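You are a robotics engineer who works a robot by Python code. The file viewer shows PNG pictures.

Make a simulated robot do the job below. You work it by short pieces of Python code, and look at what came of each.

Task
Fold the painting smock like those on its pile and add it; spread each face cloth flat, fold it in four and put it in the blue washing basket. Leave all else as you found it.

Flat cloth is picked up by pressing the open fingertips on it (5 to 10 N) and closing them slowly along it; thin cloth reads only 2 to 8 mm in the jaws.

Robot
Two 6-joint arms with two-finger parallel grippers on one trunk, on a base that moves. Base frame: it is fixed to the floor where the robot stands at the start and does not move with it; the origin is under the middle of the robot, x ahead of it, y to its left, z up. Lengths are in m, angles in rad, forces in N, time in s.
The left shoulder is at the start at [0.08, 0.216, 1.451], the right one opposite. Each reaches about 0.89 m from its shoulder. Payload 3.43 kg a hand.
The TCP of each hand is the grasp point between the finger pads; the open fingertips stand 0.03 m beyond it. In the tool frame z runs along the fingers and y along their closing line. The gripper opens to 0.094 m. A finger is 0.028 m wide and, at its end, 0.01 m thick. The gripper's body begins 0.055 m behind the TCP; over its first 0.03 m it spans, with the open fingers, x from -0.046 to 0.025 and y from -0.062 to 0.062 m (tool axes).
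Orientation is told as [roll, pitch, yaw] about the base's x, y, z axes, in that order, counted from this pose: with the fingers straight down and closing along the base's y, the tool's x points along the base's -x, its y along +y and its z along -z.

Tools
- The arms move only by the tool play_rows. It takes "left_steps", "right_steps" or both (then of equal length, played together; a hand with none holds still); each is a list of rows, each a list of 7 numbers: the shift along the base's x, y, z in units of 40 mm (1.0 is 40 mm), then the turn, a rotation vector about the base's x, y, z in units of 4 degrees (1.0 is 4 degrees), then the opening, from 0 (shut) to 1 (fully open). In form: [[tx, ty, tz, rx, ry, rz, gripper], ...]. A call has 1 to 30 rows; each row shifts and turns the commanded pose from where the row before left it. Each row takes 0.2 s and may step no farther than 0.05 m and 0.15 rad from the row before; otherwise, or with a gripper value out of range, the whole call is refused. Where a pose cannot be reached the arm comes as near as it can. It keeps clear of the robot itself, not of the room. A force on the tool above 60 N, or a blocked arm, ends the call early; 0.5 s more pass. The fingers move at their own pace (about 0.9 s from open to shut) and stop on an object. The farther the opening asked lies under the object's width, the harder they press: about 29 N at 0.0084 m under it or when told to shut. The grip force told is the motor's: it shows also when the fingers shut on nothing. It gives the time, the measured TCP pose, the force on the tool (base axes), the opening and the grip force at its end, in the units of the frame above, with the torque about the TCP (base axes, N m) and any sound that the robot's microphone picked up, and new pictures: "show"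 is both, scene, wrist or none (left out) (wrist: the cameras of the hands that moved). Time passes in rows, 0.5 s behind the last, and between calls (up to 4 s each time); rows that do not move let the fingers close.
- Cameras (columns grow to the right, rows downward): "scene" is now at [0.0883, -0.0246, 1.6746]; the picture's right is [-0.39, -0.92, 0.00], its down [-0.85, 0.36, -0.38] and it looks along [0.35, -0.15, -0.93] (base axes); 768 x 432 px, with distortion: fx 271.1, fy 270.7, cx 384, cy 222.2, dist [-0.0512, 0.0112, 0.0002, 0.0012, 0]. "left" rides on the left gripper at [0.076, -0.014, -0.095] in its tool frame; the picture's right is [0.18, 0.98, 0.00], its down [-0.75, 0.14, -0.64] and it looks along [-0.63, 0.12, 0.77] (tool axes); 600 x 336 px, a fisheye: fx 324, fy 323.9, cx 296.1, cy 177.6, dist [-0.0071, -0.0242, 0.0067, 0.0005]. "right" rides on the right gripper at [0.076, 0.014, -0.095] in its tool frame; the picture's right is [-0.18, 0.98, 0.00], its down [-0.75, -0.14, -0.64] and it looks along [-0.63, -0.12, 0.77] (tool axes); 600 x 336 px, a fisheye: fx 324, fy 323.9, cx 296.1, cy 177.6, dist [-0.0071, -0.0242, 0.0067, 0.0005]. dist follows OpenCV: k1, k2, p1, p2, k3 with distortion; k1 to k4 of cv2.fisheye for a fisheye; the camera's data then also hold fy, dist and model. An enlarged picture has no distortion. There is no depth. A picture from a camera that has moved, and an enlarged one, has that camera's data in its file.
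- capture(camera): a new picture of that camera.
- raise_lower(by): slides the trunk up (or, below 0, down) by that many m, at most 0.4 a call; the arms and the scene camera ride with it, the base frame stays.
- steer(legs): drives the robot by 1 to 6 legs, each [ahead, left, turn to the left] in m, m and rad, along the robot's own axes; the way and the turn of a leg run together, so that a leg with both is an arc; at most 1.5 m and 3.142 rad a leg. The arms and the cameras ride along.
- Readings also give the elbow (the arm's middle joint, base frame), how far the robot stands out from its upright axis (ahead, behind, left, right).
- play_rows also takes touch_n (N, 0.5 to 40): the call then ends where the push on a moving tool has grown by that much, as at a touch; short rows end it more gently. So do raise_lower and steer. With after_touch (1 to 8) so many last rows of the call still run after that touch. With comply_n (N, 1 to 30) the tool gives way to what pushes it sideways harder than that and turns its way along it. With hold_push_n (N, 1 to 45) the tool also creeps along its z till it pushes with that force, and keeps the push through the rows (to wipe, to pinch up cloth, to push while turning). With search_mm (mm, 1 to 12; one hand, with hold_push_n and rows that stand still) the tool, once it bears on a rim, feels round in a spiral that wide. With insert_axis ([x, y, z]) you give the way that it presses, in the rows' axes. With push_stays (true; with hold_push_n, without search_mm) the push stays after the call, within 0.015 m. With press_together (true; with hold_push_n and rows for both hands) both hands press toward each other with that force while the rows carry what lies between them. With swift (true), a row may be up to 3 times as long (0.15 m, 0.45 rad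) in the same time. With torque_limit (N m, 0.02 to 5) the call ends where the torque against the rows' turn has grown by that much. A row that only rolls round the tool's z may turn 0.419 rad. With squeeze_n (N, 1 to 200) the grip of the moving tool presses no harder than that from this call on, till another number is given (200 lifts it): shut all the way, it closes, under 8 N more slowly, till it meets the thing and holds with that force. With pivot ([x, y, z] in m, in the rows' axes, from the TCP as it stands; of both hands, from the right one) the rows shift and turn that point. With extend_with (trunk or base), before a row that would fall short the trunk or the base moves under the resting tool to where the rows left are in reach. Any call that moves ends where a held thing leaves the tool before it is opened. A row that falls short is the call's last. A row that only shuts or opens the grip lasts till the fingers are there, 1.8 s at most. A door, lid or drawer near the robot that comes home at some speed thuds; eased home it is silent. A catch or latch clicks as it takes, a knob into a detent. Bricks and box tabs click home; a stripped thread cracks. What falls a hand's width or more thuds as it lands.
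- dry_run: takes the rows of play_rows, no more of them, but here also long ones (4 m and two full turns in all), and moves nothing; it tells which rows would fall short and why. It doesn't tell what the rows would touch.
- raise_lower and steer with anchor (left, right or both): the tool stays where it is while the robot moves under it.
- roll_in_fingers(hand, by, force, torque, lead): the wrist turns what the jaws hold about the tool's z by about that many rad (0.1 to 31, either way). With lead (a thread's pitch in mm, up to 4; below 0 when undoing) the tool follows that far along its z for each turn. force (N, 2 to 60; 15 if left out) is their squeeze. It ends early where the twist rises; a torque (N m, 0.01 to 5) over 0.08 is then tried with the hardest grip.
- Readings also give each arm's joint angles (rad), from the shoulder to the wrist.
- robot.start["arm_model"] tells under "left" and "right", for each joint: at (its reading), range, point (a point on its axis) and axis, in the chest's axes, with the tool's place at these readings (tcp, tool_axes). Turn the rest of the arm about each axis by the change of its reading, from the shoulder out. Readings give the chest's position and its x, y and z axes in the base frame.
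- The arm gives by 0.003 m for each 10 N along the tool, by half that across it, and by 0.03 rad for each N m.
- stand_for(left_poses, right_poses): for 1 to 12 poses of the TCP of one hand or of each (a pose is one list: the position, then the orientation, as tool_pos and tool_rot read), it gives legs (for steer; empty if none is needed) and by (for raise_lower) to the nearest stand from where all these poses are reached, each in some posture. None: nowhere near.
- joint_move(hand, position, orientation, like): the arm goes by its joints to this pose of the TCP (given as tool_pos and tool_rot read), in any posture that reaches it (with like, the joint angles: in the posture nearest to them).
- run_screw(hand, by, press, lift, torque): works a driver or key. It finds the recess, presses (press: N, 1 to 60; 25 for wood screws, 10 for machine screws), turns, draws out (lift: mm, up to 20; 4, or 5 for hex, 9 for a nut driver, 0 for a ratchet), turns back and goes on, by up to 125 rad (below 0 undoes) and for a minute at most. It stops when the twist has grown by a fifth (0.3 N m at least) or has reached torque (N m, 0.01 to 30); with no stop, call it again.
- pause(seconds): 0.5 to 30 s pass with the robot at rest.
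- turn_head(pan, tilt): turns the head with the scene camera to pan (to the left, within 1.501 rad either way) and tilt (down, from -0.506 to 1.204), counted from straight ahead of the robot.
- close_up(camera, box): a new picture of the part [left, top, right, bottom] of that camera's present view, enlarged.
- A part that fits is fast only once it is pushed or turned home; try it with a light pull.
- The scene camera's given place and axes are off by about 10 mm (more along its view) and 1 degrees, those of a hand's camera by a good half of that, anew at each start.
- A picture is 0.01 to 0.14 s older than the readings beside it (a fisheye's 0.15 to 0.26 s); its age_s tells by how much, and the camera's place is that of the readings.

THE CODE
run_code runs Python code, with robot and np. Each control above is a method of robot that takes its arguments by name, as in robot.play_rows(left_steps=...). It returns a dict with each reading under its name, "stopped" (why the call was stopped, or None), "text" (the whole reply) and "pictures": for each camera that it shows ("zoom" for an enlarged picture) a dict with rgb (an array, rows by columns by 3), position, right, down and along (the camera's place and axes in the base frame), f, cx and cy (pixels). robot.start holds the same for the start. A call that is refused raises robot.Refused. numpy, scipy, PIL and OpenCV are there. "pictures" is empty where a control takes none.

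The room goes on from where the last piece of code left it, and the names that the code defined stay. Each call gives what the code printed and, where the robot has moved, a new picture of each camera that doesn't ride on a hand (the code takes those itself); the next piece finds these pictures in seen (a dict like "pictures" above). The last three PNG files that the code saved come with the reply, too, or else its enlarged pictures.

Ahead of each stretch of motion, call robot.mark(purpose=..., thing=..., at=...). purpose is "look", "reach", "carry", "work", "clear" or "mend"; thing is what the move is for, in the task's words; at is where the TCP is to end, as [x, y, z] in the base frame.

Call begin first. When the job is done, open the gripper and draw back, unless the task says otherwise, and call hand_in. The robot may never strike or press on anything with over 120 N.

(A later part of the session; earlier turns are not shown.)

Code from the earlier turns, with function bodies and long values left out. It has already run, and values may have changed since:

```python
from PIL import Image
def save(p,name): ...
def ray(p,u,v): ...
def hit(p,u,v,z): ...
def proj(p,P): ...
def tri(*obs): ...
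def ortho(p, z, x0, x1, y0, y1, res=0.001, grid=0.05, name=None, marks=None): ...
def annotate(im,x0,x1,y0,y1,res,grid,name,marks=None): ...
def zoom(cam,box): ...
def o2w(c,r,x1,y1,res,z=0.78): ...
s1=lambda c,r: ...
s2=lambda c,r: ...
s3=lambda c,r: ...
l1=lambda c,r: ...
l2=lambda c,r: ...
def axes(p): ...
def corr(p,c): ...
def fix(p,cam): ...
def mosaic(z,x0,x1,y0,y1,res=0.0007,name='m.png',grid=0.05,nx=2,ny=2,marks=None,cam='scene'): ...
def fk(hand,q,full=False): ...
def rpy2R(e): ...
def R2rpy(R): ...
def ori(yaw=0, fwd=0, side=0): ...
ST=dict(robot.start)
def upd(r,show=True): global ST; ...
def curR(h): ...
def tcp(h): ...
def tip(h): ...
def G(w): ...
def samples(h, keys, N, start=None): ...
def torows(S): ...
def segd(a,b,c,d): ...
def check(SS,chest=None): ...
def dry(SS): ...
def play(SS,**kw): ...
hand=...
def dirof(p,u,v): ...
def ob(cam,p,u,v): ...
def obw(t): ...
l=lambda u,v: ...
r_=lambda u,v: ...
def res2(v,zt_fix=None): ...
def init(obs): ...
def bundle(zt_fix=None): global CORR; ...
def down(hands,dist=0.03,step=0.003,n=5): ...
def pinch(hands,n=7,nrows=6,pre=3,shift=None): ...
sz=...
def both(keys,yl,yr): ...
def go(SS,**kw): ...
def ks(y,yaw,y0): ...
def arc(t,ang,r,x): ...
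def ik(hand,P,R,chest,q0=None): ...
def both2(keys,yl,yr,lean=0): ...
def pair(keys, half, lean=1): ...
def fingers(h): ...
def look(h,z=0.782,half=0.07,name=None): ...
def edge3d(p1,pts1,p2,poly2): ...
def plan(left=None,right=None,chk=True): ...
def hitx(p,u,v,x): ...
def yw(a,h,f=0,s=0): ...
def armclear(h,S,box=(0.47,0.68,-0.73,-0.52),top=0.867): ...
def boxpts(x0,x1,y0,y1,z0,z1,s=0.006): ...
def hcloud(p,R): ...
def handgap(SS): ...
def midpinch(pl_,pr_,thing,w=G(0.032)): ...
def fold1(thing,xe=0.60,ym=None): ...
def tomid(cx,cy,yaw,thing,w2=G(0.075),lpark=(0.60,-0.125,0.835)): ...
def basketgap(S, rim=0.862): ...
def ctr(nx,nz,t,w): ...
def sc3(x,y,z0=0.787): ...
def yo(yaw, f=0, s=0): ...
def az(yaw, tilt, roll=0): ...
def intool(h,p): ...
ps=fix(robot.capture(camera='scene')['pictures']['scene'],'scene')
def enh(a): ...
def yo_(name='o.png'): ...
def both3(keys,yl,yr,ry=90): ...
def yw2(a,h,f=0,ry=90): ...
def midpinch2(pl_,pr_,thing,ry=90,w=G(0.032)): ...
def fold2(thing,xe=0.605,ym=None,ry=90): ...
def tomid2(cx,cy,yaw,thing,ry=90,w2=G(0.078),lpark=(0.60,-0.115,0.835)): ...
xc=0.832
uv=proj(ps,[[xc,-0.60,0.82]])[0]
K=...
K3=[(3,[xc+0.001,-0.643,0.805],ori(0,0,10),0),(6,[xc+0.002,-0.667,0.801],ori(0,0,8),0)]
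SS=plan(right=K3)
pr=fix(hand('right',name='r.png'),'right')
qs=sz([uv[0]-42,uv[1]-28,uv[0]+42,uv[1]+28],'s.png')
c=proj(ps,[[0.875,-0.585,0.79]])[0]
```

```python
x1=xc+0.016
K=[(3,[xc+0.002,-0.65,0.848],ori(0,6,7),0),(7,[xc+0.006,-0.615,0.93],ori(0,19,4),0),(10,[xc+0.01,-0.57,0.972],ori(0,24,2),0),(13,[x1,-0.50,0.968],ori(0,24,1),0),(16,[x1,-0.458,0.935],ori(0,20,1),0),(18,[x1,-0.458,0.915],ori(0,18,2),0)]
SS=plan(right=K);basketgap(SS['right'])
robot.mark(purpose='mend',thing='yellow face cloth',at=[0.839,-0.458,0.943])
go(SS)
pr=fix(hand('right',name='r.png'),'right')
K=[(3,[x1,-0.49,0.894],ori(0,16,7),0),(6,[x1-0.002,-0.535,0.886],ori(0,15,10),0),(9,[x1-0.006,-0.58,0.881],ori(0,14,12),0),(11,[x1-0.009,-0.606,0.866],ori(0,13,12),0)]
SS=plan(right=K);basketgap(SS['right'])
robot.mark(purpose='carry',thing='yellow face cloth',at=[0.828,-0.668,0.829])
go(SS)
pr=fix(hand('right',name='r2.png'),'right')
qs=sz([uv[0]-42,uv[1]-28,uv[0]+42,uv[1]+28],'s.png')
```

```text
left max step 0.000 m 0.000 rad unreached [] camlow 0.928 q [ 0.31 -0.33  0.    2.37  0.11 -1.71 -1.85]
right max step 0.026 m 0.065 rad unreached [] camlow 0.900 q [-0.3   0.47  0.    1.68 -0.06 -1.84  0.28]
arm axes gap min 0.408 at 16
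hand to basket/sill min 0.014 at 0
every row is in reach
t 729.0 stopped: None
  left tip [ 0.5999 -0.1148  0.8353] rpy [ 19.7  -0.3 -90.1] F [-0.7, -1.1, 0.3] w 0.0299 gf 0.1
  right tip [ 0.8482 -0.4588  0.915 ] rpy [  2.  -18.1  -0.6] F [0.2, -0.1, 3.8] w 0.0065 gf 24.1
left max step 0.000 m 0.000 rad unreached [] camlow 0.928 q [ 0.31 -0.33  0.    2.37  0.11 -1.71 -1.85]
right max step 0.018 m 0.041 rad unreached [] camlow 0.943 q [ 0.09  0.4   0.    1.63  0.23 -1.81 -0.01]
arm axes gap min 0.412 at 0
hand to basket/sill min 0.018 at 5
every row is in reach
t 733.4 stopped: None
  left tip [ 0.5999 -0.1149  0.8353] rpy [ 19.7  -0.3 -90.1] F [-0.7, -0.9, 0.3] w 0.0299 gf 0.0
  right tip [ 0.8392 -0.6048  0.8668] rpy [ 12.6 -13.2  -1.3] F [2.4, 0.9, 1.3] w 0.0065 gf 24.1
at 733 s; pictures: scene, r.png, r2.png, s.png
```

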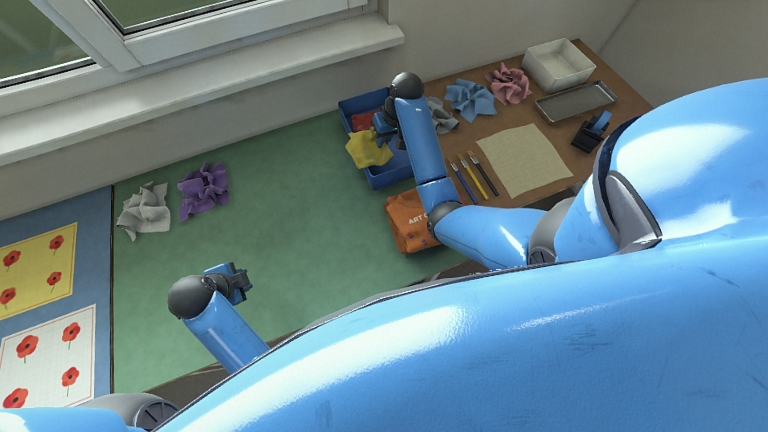

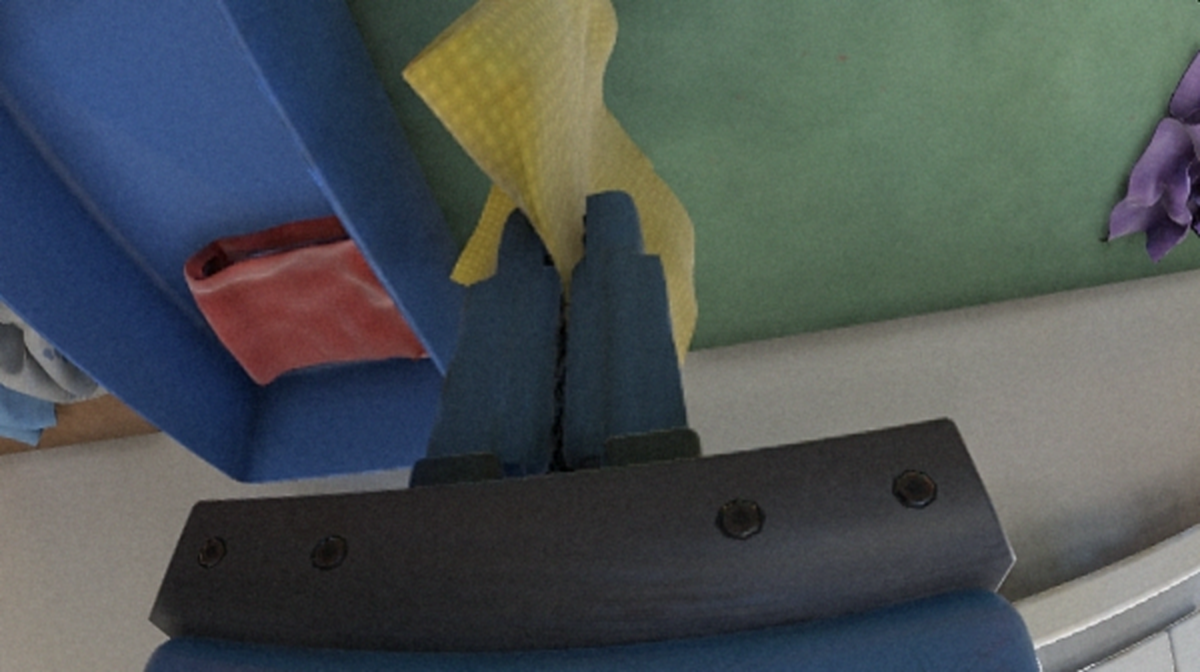

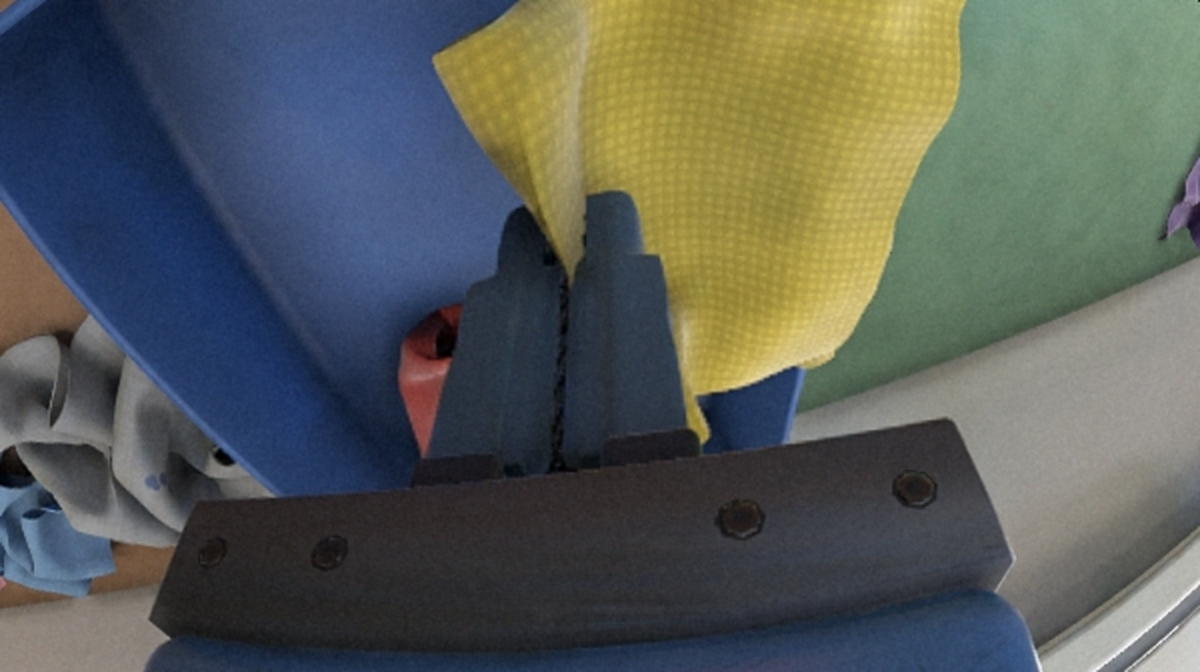

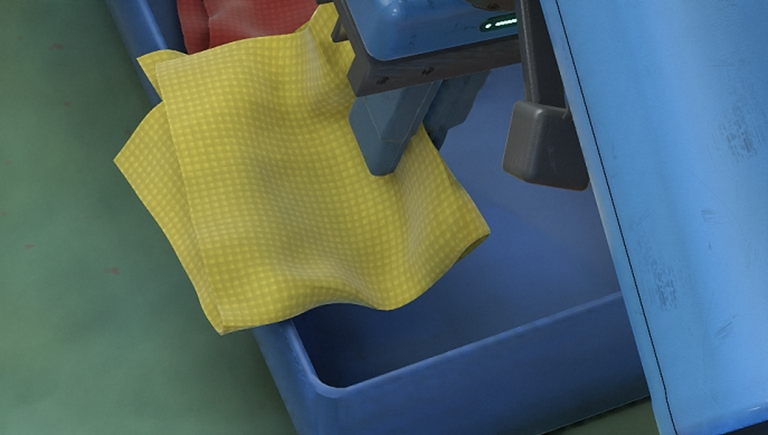

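```python
K=[(4,[0.838,-0.575,0.945],ori(0,20,6),0),(7,[0.828,-0.52,0.97],ori(0,24,1),0),(12,[0.785,-0.40,0.95],ori(0,24,0),0),(17,[0.745,-0.312,0.912],ori(0,19,0),0),(20,[0.74,-0.305,0.882],ori(0,14,0),0),(24,[0.74,-0.305,0.852],ori(0,9,0),0)]
SS=plan(right=K);handgap(SS)
robot.mark(purpose='mend',thing='yellow face cloth',at=[0.74,-0.305,0.825])
go(SS)
pr=fix(hand('right',name='r.png'),'right')
c=proj(ps,[[0.74,-0.305,0.81]])[0];qs2=sz([c[0]-48,c[1]-32,c[0]+48,c[1]+32],'s.png')
```

```text
left max step 0.000 m 0.000 rad unreached [] camlow 0.928 q [ 0.31 -0.33  0.    2.37  0.11 -1.71 -1.85]
right max step 0.028 m 0.053 rad unreached [] camlow 0.939 q [-0.67  0.45  0.    1.54 -0.1  -1.86  0.63]
arm axes gap min 0.246 at 21
hand gap min 0.100 at 19
every row is in reach
t 738.6 stopped: None
  left tip [ 0.5999 -0.1147  0.8352] rpy [ 19.7  -0.3 -90.1] F [-0.7, -1.1, 0.3] w 0.0299 gf 0.0
  right tip [ 0.74   -0.3055  0.852 ] rpy [-0.2 -8.7  0. ] F [1.2, 0.8, 1.6] w 0.0065 gf 24.6
at 739 s; pictures: scene, r.png, s.png
```

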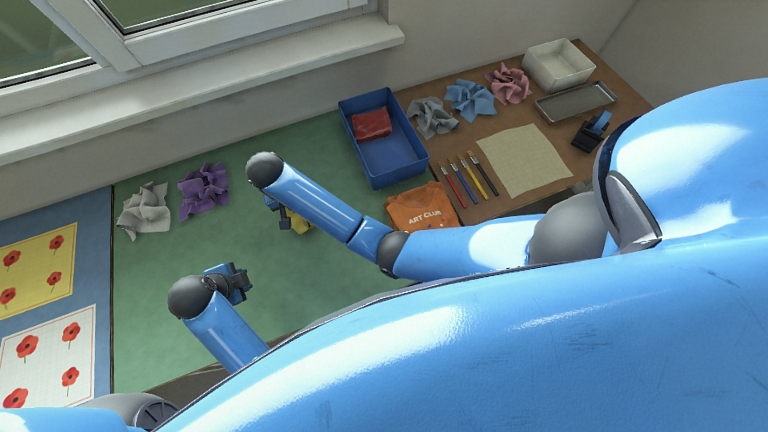

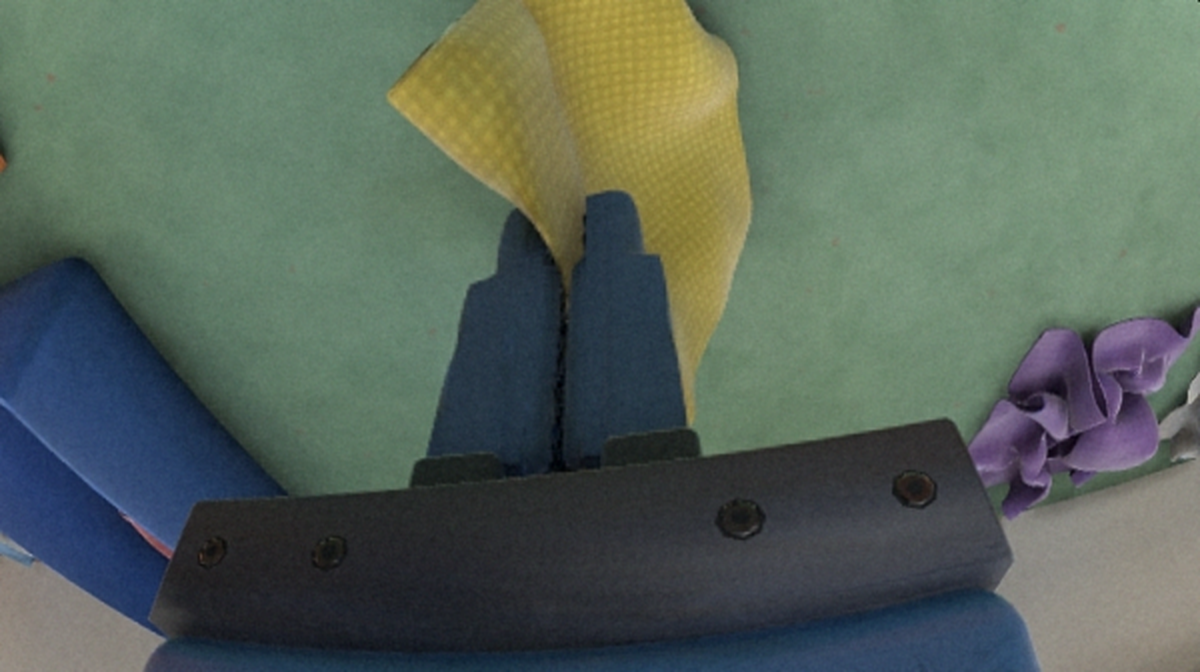

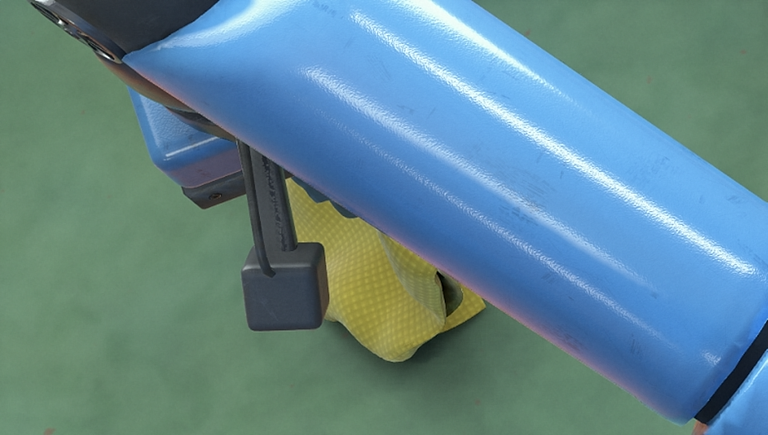

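```python
w=G(0.032)
R_=[(3,[0.74,-0.278,0.826],ori(0,5,-5),0),(6,[0.74,-0.25,0.806],ori(0,3,-6),0),(9,[0.74,-0.243,0.808],ori(0,3,-5),w),(12,[0.738,-0.243,0.85],ori(10,10,0),w),(18,[0.755,-0.35,0.885],ori(52,16),w),(23,[0.775,-0.445,0.88],ori(90,15),w)]
L=[(5,[0.60,-0.075,0.84],ori(-90,20),w),(14,[0.61,-0.075,0.845],ori(-90,20),w),(23,[0.70,-0.10,0.87],ori(-90,18),w)]
SS=plan(left=L,right=R_);handgap(SS)
robot.mark(purpose='mend',thing='yellow face cloth',at=[0.767,-0.445,0.909])
go(SS)
im,zz=mosaic(0.785,0.64,0.86,-0.42,-0.18,0.0003,'m.png',0.02)
pr=fix(hand('right',name='r.png'),'right')
```

```text
left max step 0.014 m 0.005 rad unreached [] camlow 0.927 q [ 0.25  0.02  0.    2.17  0.08 -1.88 -1.78]
right max step 0.021 m 0.145 rad unreached [] camlow 0.901 q [-0.39  0.31  0.    1.83 -0.1  -1.89 -1.22]
arm axes gap min 0.223 at 13
hand gap min 0.078 at 9
every row is in reach
t 744.3 stopped: None
  left tip [ 0.7    -0.1     0.8701] rpy [ 18.1  -0.1 -90. ] F [-0.5, -0.9, 1.1] w 0.0299 gf 0.1
  right tip [ 0.7747 -0.4454  0.8793] rpy [-14.9   0.   90.2] F [2.4, 0.7, 0.7] w 0.0325 gf 0.1
at 744 s; pictures: scene, m.png, r.png
```

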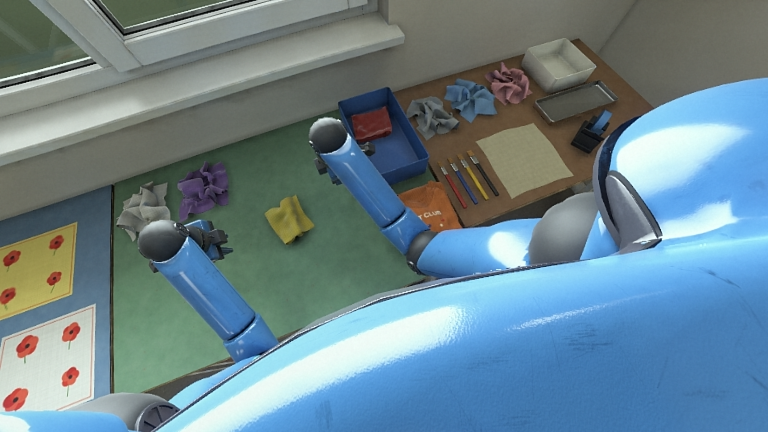

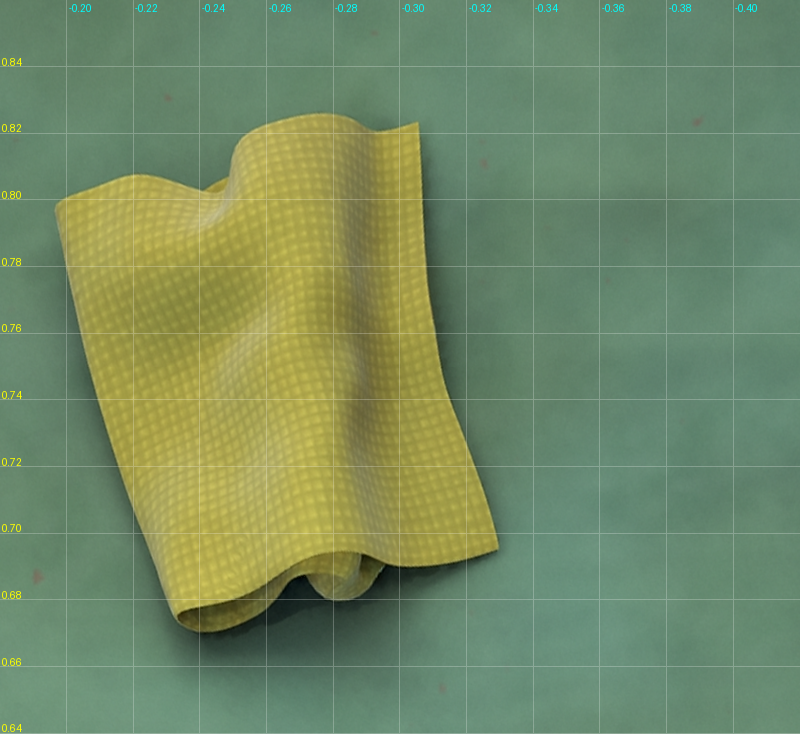

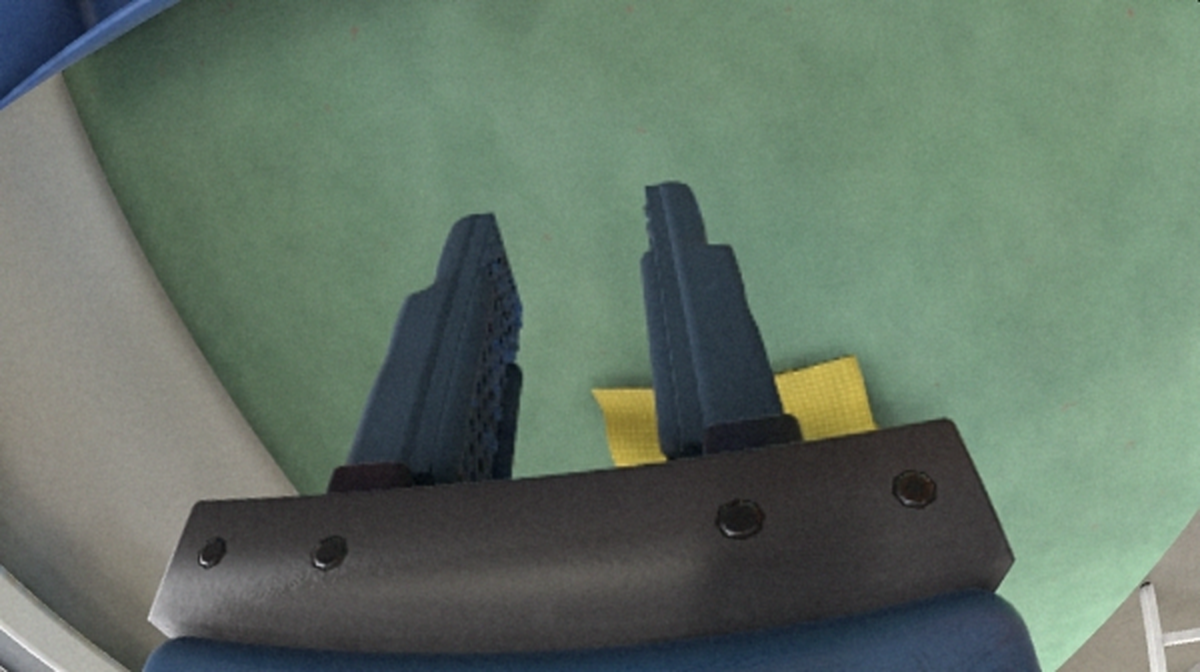

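```python
R_=[(6,[0.775,-0.335,0.822],ori(90,4,10),w)]
SS=plan(right=R_);handgap(SS)
robot.mark(purpose='reach',thing='yellow face cloth',at=[0.81,-0.305,0.812])
go(SS)
pr=fix(hand('right',name='r.png'),'right')
u=proj(pr,[[0.815,-0.303,0.79]])[0];print(u)
qr=sz([u[0]-55,u[1]-55,u[0]+55,u[1]+55],'r2.png','right')
```

```text
left max step 0.000 m 0.000 rad unreached [] camlow 0.964 q [ 0.25  0.02  0.    2.17  0.08 -1.88 -1.78]
right max step 0.029 m 0.062 rad unreached [] camlow 0.907 q [-0.49  0.45  0.    1.43  0.12 -1.74 -1.06]
arm axes gap min 0.271 at 6
hand gap min 0.153 at 6
every row is in reach
t 746.0 stopped: None
  left tip [ 0.6997 -0.1     0.8703] rpy [ 18.1  -0.1 -90. ] F [-0.3, -0.8, 1.0] w 0.0299 gf 0.0
  right tip [ 0.7747 -0.3343  0.8229] rpy [ -3.9 -10.1  90.2] F [1.6, -0.1, 1.2] w 0.0325 gf 0.0
[236.39303628 134.60746349]
at 746 s; pictures: scene, r.png, r2.png
```

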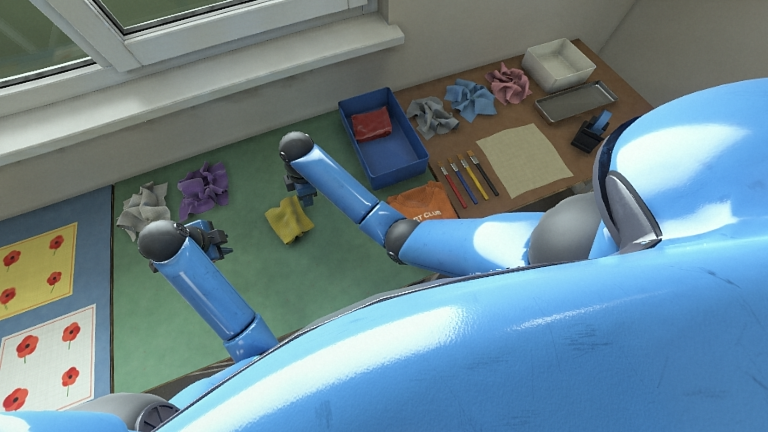

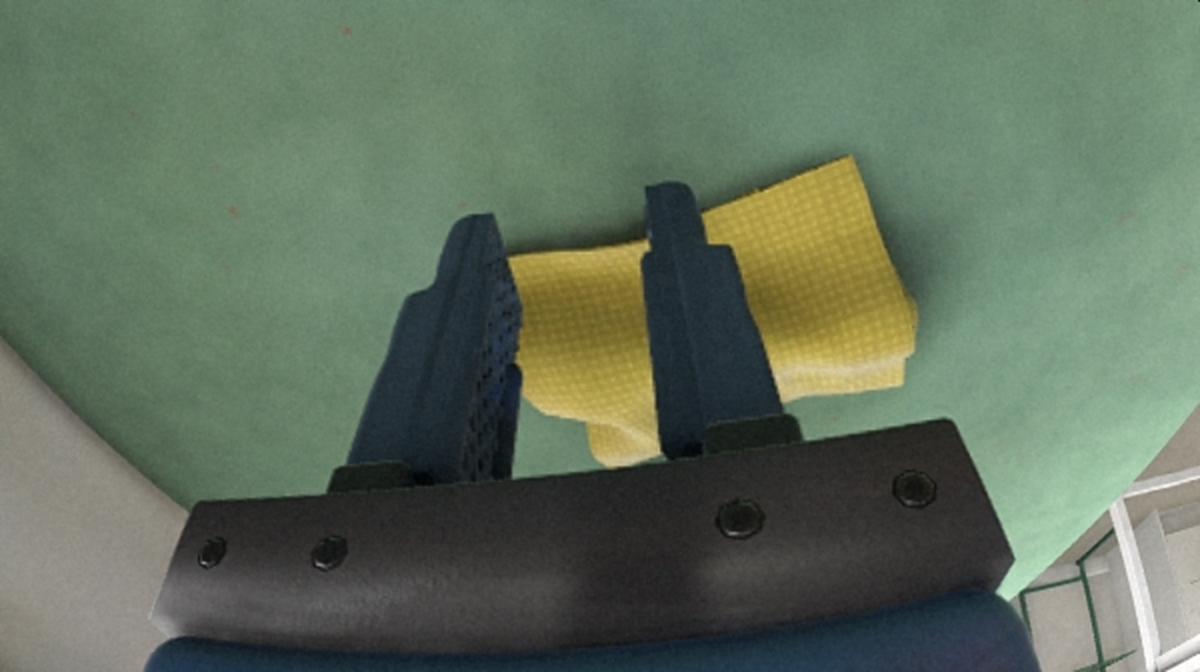

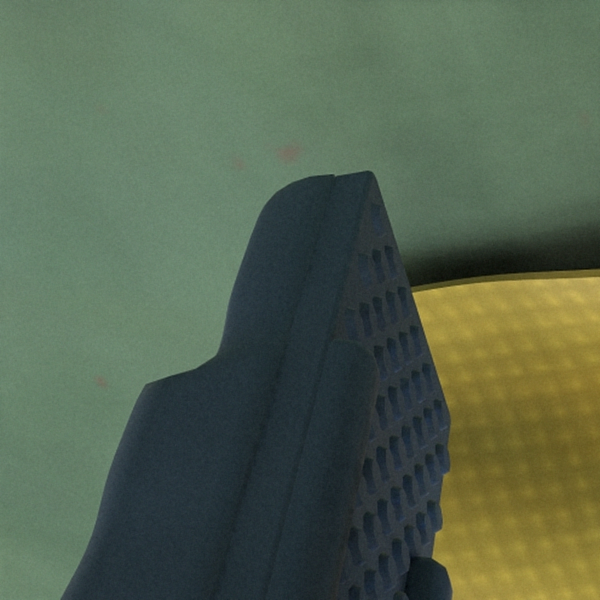

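```python
qr=sz([245,95,345,165],'r.png','right');qr2=sz([340,60,440,130],'r2.png','right')
c=proj(ps,[[0.81,-0.29,0.79]])[0];qs2=sz([c[0]-15,c[1]-10,c[0]+15,c[1]+10],'s.png')
ps2=fix(robot.capture(camera='scene')['pictures']['scene'],'scene')
E=[hit(ps2,*proj(ps2,[[x,y,0.785]])[0],0.785) for x,y in[(0.80,-0.3065),(0.78,-0.3075),(0.76,-0.31),(0.74,-0.315)]]
edge3d(ps2,[tuple(proj(ps2,[e])[0]) for e in E],pr,[(240,130),(255,128),(290,124),(322,119),(352,105),(378,95)])
```

```text
(np.float64(298.01865033284724), np.float64(200.5375365085257)) (array([ 0.7962, -0.3074,  0.7912]), [0.0001, 0.0001])
(np.float64(300.01369899916426), np.float64(205.62673557550332)) (array([ 0.7753, -0.3086,  0.7928]), [0.0001, 0.0001])
(np.float64(302.51216315845227), np.float64(210.6349096575707)) (array([ 0.7557, -0.3111,  0.7921]), [0.0001, 0.0001])
(np.float64(305.8372001962961), np.float64(215.43770555228545)) (array([ 0.7381, -0.3155,  0.7884]), [0.0, 0.0])
at 746 s; pictures: r.png, r2.png, s.png
```

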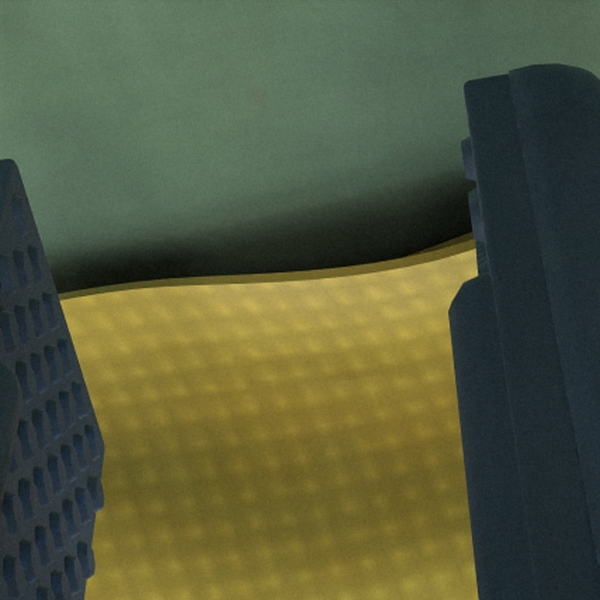

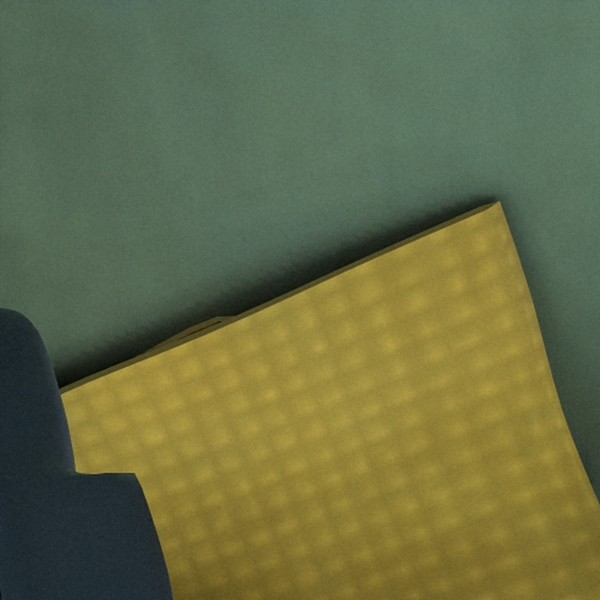

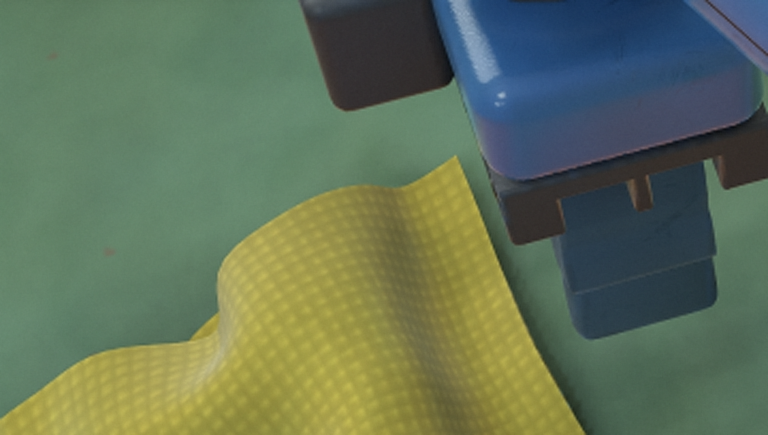

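```python
R_=[(4,[0.808,-0.312,0.812],ori(92,0,3),w),(7,[0.813,-0.308,0.795],yo(92,-2.5),w),(9,[0.813,-0.308,0.7855],yo(92,-2.5),w)]
SS=plan(right=R_)
robot.mark(purpose='reach',thing='yellow face cloth',at=[0.814,-0.308,0.812])
go(SS)
p=look('right',z=0.783,half=0.05);Image.fromarray(p['rgb']).resize((1200,672),Image.LANCZOS).save('r.png')
```

```text
left max step 0.000 m 0.000 rad unreached [] camlow 0.964 q [ 0.25  0.02  0.    2.17  0.08 -1.88 -1.78]
right max step 0.015 m 0.048 rad unreached [] camlow 0.885 q [-0.54  0.76  0.    0.78  0.02 -1.59 -1.07]
arm axes gap min 0.254 at 7
every row is in reach
t 748.1 stopped: None
  left tip [ 0.6999 -0.0999  0.8702] rpy [ 18.1  -0.1 -90. ] F [-0.4, -0.8, 1.2] w 0.0299 gf 0.1
  right tip [ 0.8135 -0.3083  0.7851] rpy [ 2.4  0.  92. ] F [2.2, 1.0, -0.1] w 0.0325 gf 0.0
at 748 s; pictures: scene, or.png, r.png
```

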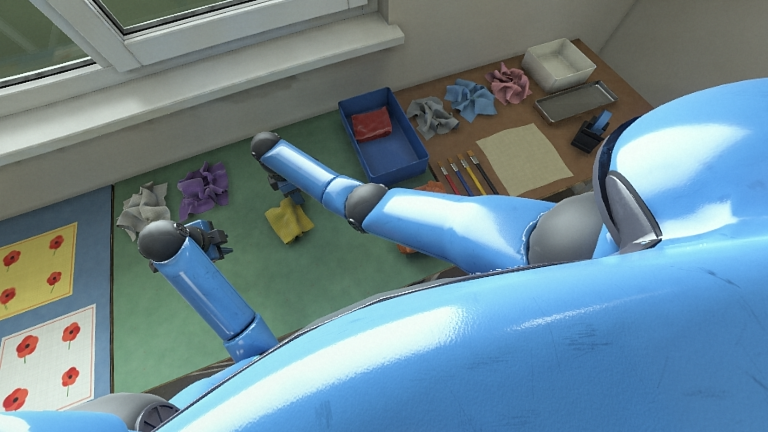

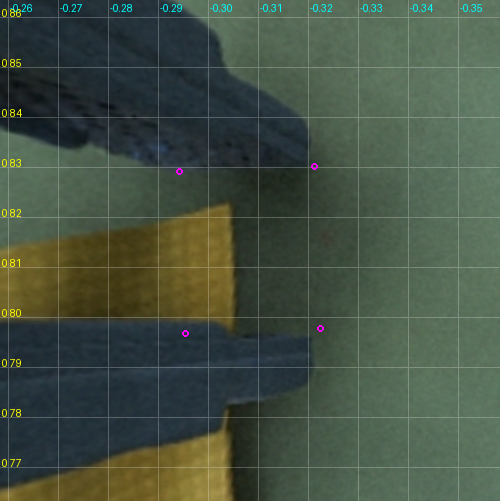

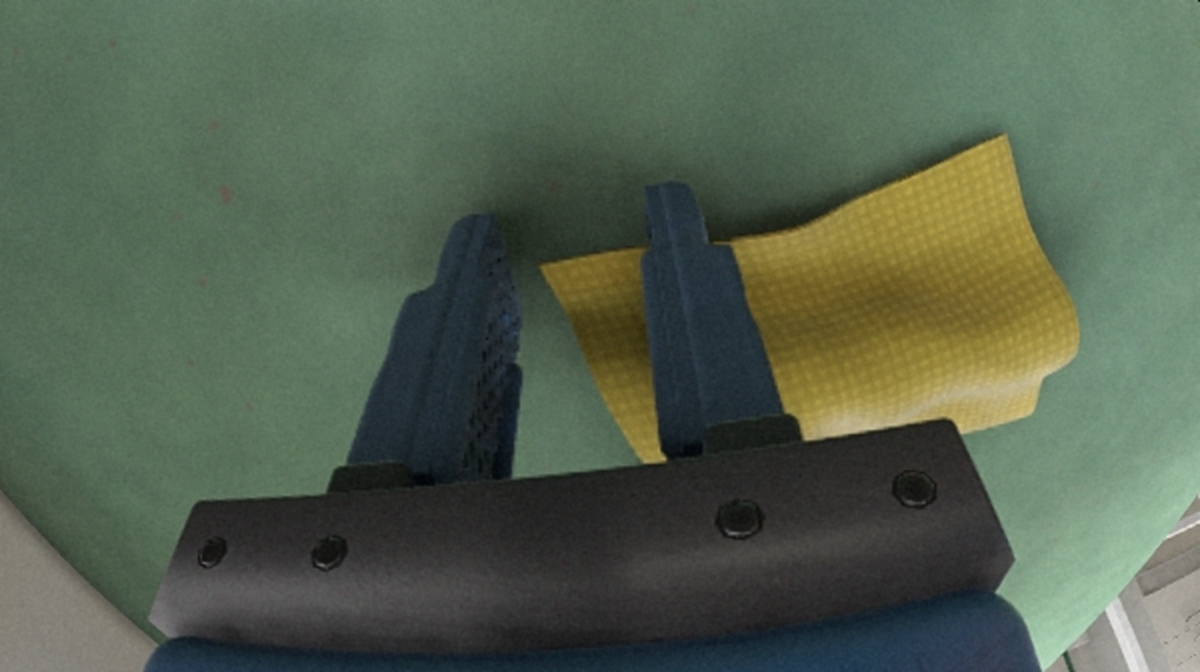

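```python
robot.mark(purpose='work',thing='yellow face cloth',at=[0.814,-0.306,0.812])
pinch(['right'],n=7,nrows=5,pre=2)
print(ST['right_gripper_width'])
if ST['right_gripper_width']>0.001:
    R_=[(3,[0.812,-0.312,0.818],ori(91,5),0),(8,[0.81,-0.345,0.89],ori(90,18),0),(12,[0.81,-0.39,0.94],ori(90,27),0)]
    SS=plan(right=R_)
    robot.mark(purpose='work',thing='yellow face cloth',at=[0.796,-0.39,0.967])
    go(SS)
pr=fix(hand('right',name='r.png'),'right')
c=proj(ps,[[0.77,-0.30,0.83]])[0];qs2=sz([c[0]-54,c[1]-36,c[0]+54,c[1]+36],'s.png')
```

```text
t 750.5 stopped: None
  left tip [ 0.6993 -0.1     0.8706] rpy [ 18.2  -0.1 -90. ] F [-0.4, -0.8, 0.5] w 0.0299 gf 0.1
  right tip [ 0.8134 -0.3081  0.782 ] rpy [ 2.5 -0.3 92.2] F [0.9, 0.4, 5.0] w 0.0018 gf 28.4
0.0018
left max step 0.000 m 0.000 rad unreached [] camlow 0.964 q [ 0.25  0.02  0.    2.17  0.08 -1.88 -1.78]
right max step 0.022 m 0.054 rad unreached [] camlow 0.882 q [-0.51  0.4   0.    1.83 -0.23 -1.81 -1.16]
arm axes gap min 0.247 at 3
every row is in reach
t 753.3 stopped: None
  left tip [ 0.7    -0.0999  0.8701] rpy [ 18.1  -0.1 -90. ] F [0.0, -1.2, -0.5] w 0.0299 gf 0.0
  right tip [ 0.8102 -0.3904  0.9369] rpy [-27.    0.3  89.9] F [3.4, -0.5, 2.4] w 0.0018 gf 28.9
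at 754 s; pictures: scene, r.png, s.png
```

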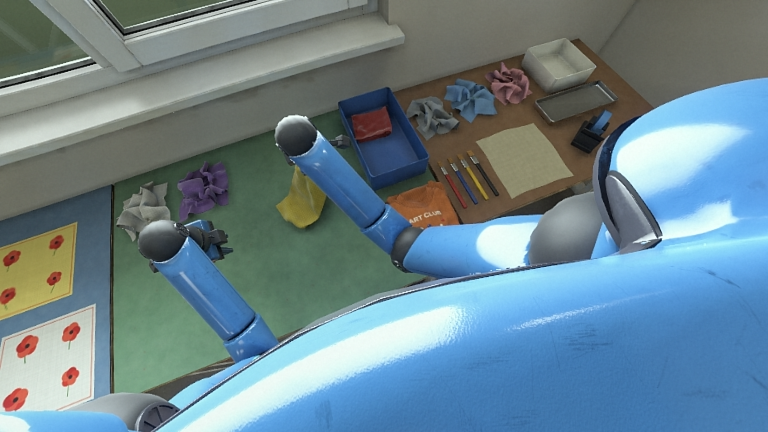

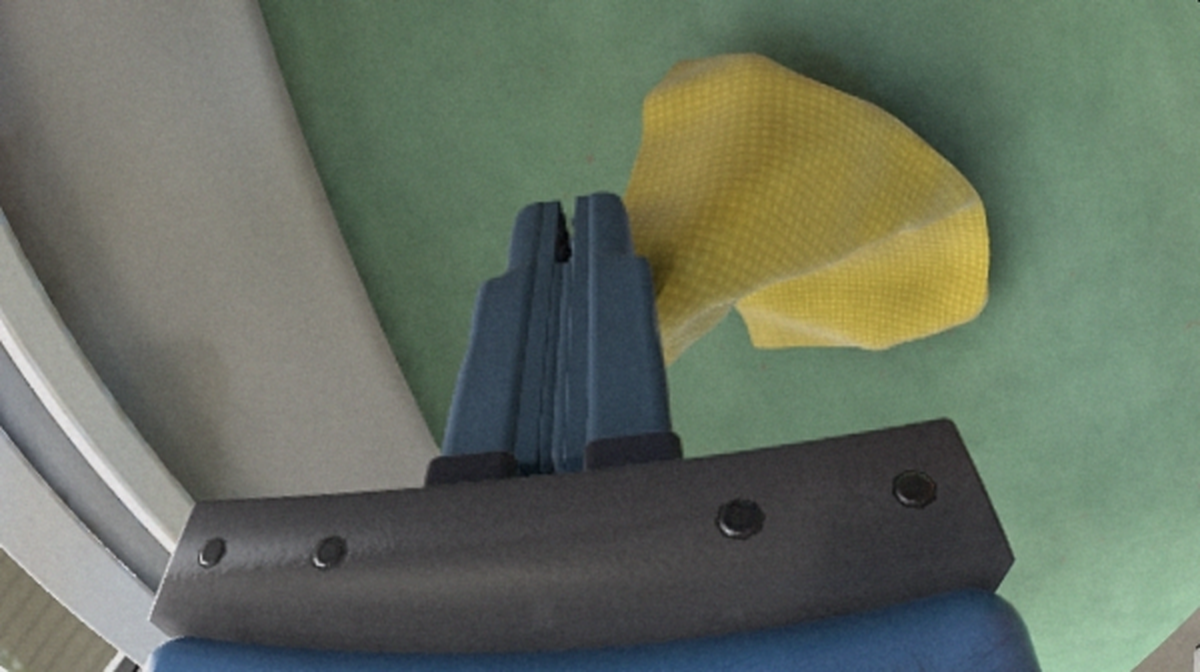

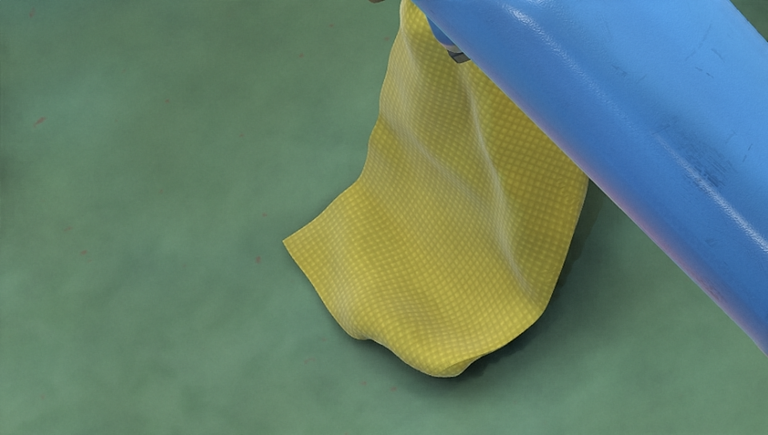

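```python
print(tri((qs2,283,241),(pr,378,174)), hit(qs2,283,241,0.783))
pl=fix(hand('left',name='l.png'),'left')
c=proj(ps,[hit(qs2,283,241,0.783)])[0];qs3=sz([c[0]-10,c[1]-14,c[0]+26,c[1]+22],'s.png')
qr=sz([350,125,470,200],'r.png','right')
```

```text
(array([ 0.8125, -0.2352,  0.7845]), [0.0008, 0.0008]) [ 0.81261548 -0.23525756  0.783     ]
at 754 s; pictures: l.png, s.png, r.png
```

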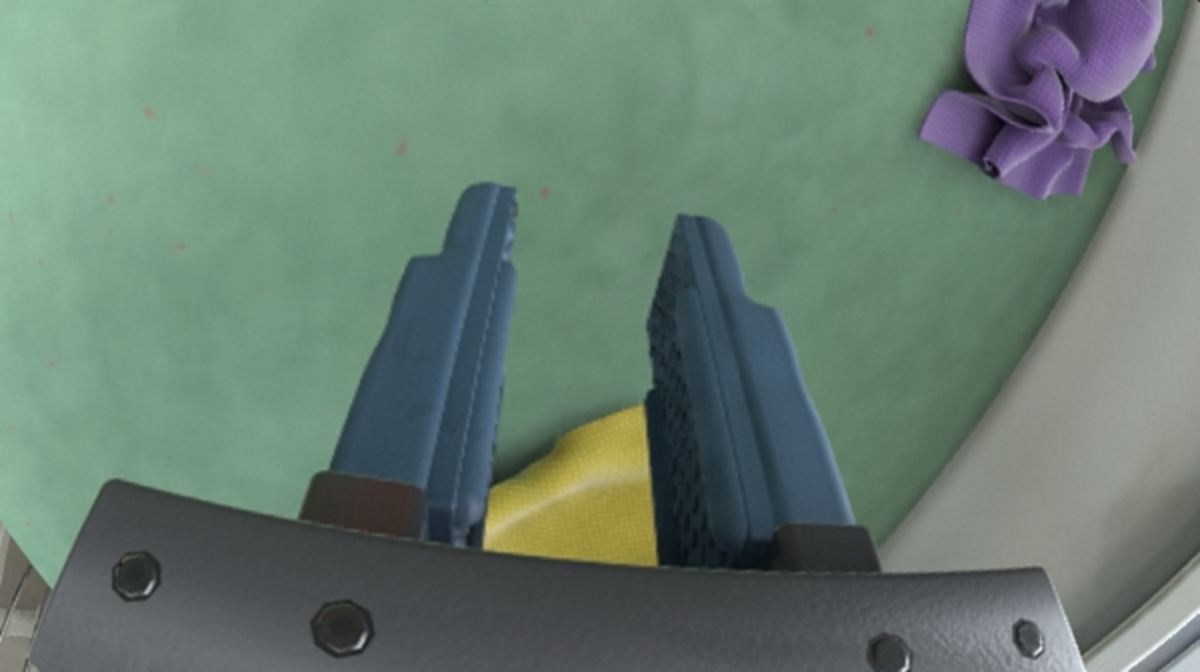

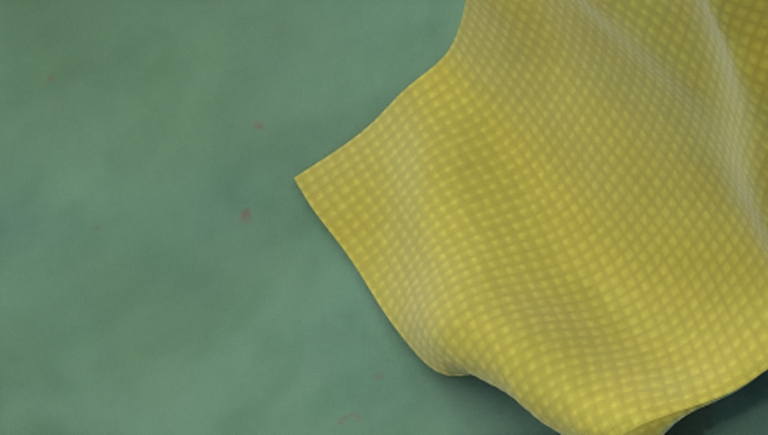

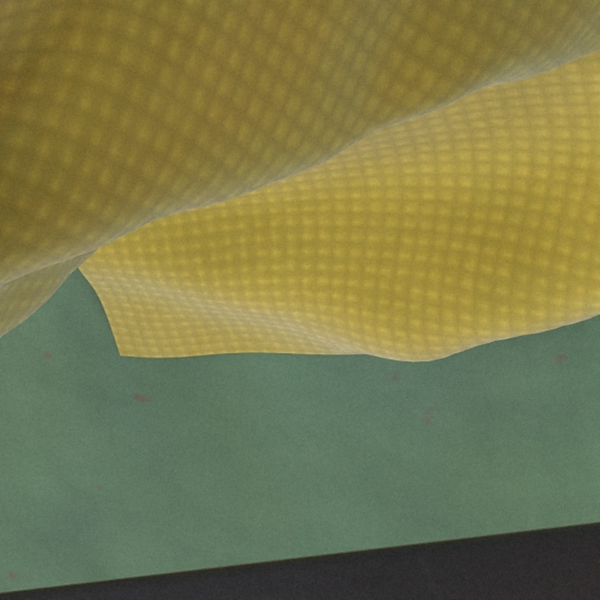

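```python
L=[(5,[0.775,-0.185,0.835],ori(-85,8),w),(8,[0.803,-0.233,0.80],ori(-81,-1),w),(10,[0.8055,-0.239,0.7855],yw(9,'left',-2.5),w)]
SS=plan(left=L);handgap(SS)
robot.mark(purpose='reach',thing='yellow face cloth',at=[0.806,-0.239,0.812])
go(SS)
p=look('left',z=0.782,half=0.05);Image.fromarray(p['rgb']).resize((1200,672),Image.LANCZOS).save('l.png')
```

```text
left max step 0.032 m 0.068 rad unreached [] camlow 0.885 q [-0.11  0.44  0.    1.35  0.01 -1.83 -1.3 ]
right max step 0.000 m 0.000 rad unreached [] camlow 1.024 q [-0.52  0.4   0.    1.83 -0.24 -1.81 -1.16]
arm axes gap min 0.157 at 10
hand gap min 0.030 at 10
every row is in reach
t 756.3 stopped: None
  left tip [ 0.8054 -0.2395  0.7852] rpy [ -2.7   0.4 -81. ] F [1.5, -0.1, 0.8] w 0.0299 gf 0.0
  right tip [ 0.8101 -0.3911  0.9362] rpy [-27.    0.3  89.9] F [2.8, 0.2, 2.2] w 0.0018 gf 28.5
at 756 s; pictures: scene, ol.png, l.png
```

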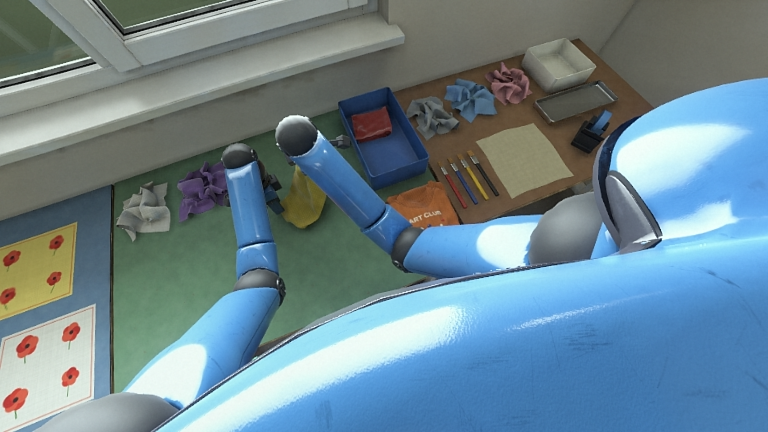

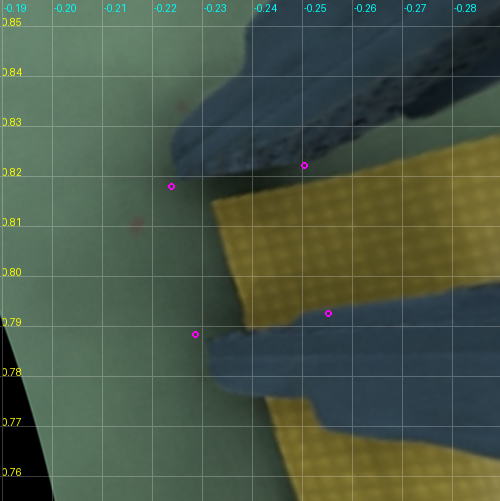

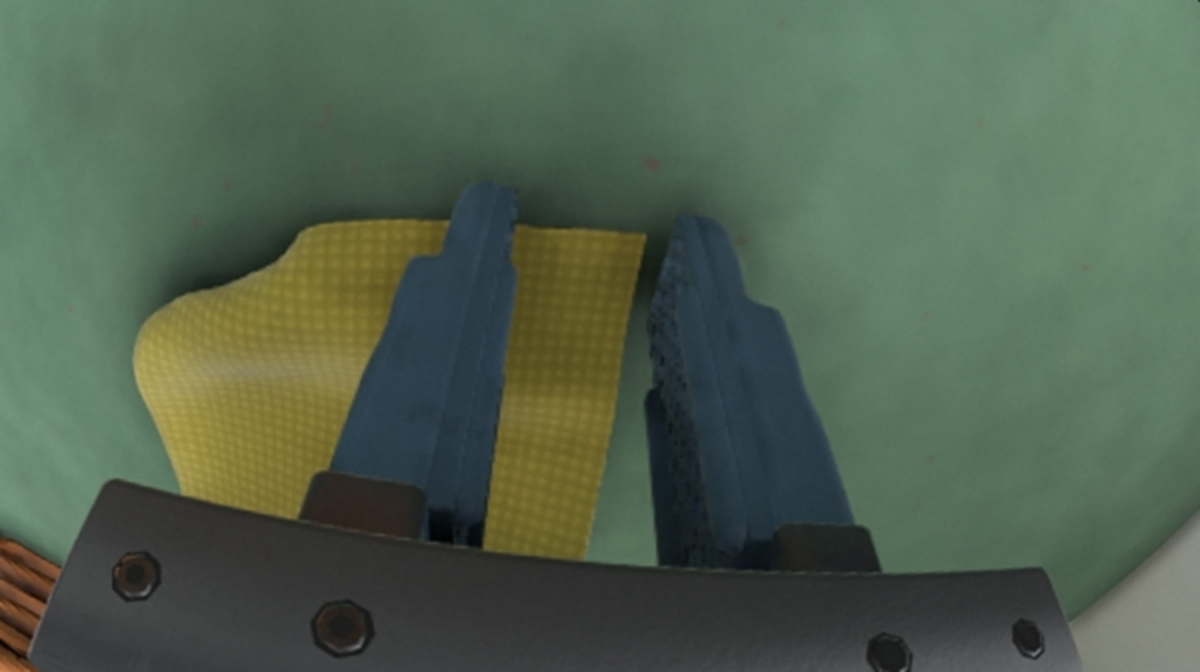

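```python
robot.mark(purpose='work',thing='yellow face cloth',at=[0.806,-0.239,0.812])
pinch(['left'],n=7,nrows=5,pre=2)
if ST['left_gripper_width']>0.001:
    L=[(3,[0.808,-0.232,0.818],ori(-83,5),0),(8,[0.82,-0.205,0.91],ori(-88,22),0),(13,[0.842,-0.19,1.01],ori(-90,38),0),(17,[0.855,-0.186,1.07],ori(-90,45),0)]
    R_=[(3,[0.812,-0.396,0.945],ori(90,28),0),(8,[0.825,-0.412,0.985],ori(90,34),0),(13,[0.844,-0.421,1.037],ori(90,41),0),(17,[0.855,-0.424,1.07],ori(90,45),0)]
    SS=plan(left=L,right=R_);handgap(SS)
    robot.mark(purpose='work',thing='yellow face cloth',at=[0.834,-0.186,1.091])
    go(SS)
qs=sz([195,95,345,205],'s.png')
pl=fix(hand('left',name='l.png'),'left');pr=fix(hand('right',name='r.png'),'right')
```

```text
t 760.5 stopped: None
  left tip [ 0.8053 -0.24    0.7811] rpy [ -2.4   0.2 -81.1] F [0.3, -1.9, 7.0] w 0.0023 gf 26.6
  right tip [ 0.8092 -0.3906  0.9368] rpy [-27.    0.3  89.9] F [2.0, -0.2, 2.3] w 0.0018 gf 29.4
left max step 0.021 m 0.065 rad unreached [] camlow 0.881 q [-0.02  0.41  0.    2.18 -0.01 -1.81 -1.56]
right max step 0.011 m 0.026 rad unreached [] camlow 1.024 q [-0.46  0.49  0.    2.02 -0.33 -1.78 -1.3 ]
arm axes gap min 0.155 at 0
hand gap min 0.028 at 0
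every row is in reach
t 764.9 stopped: None
  left tip [ 0.8552 -0.1854  1.0664] rpy [ 45.   -0.1 -89.8] F [-2.2, -0.2, -0.2] w 0.0023 gf 26.8
  right tip [ 0.8552 -0.4242  1.0683] rpy [-45.    0.1  89.9] F [2.9, -0.3, 2.9] w 0.0018 gf 29.1
at 766 s; pictures: scene, s.png, l.png, r.png
```

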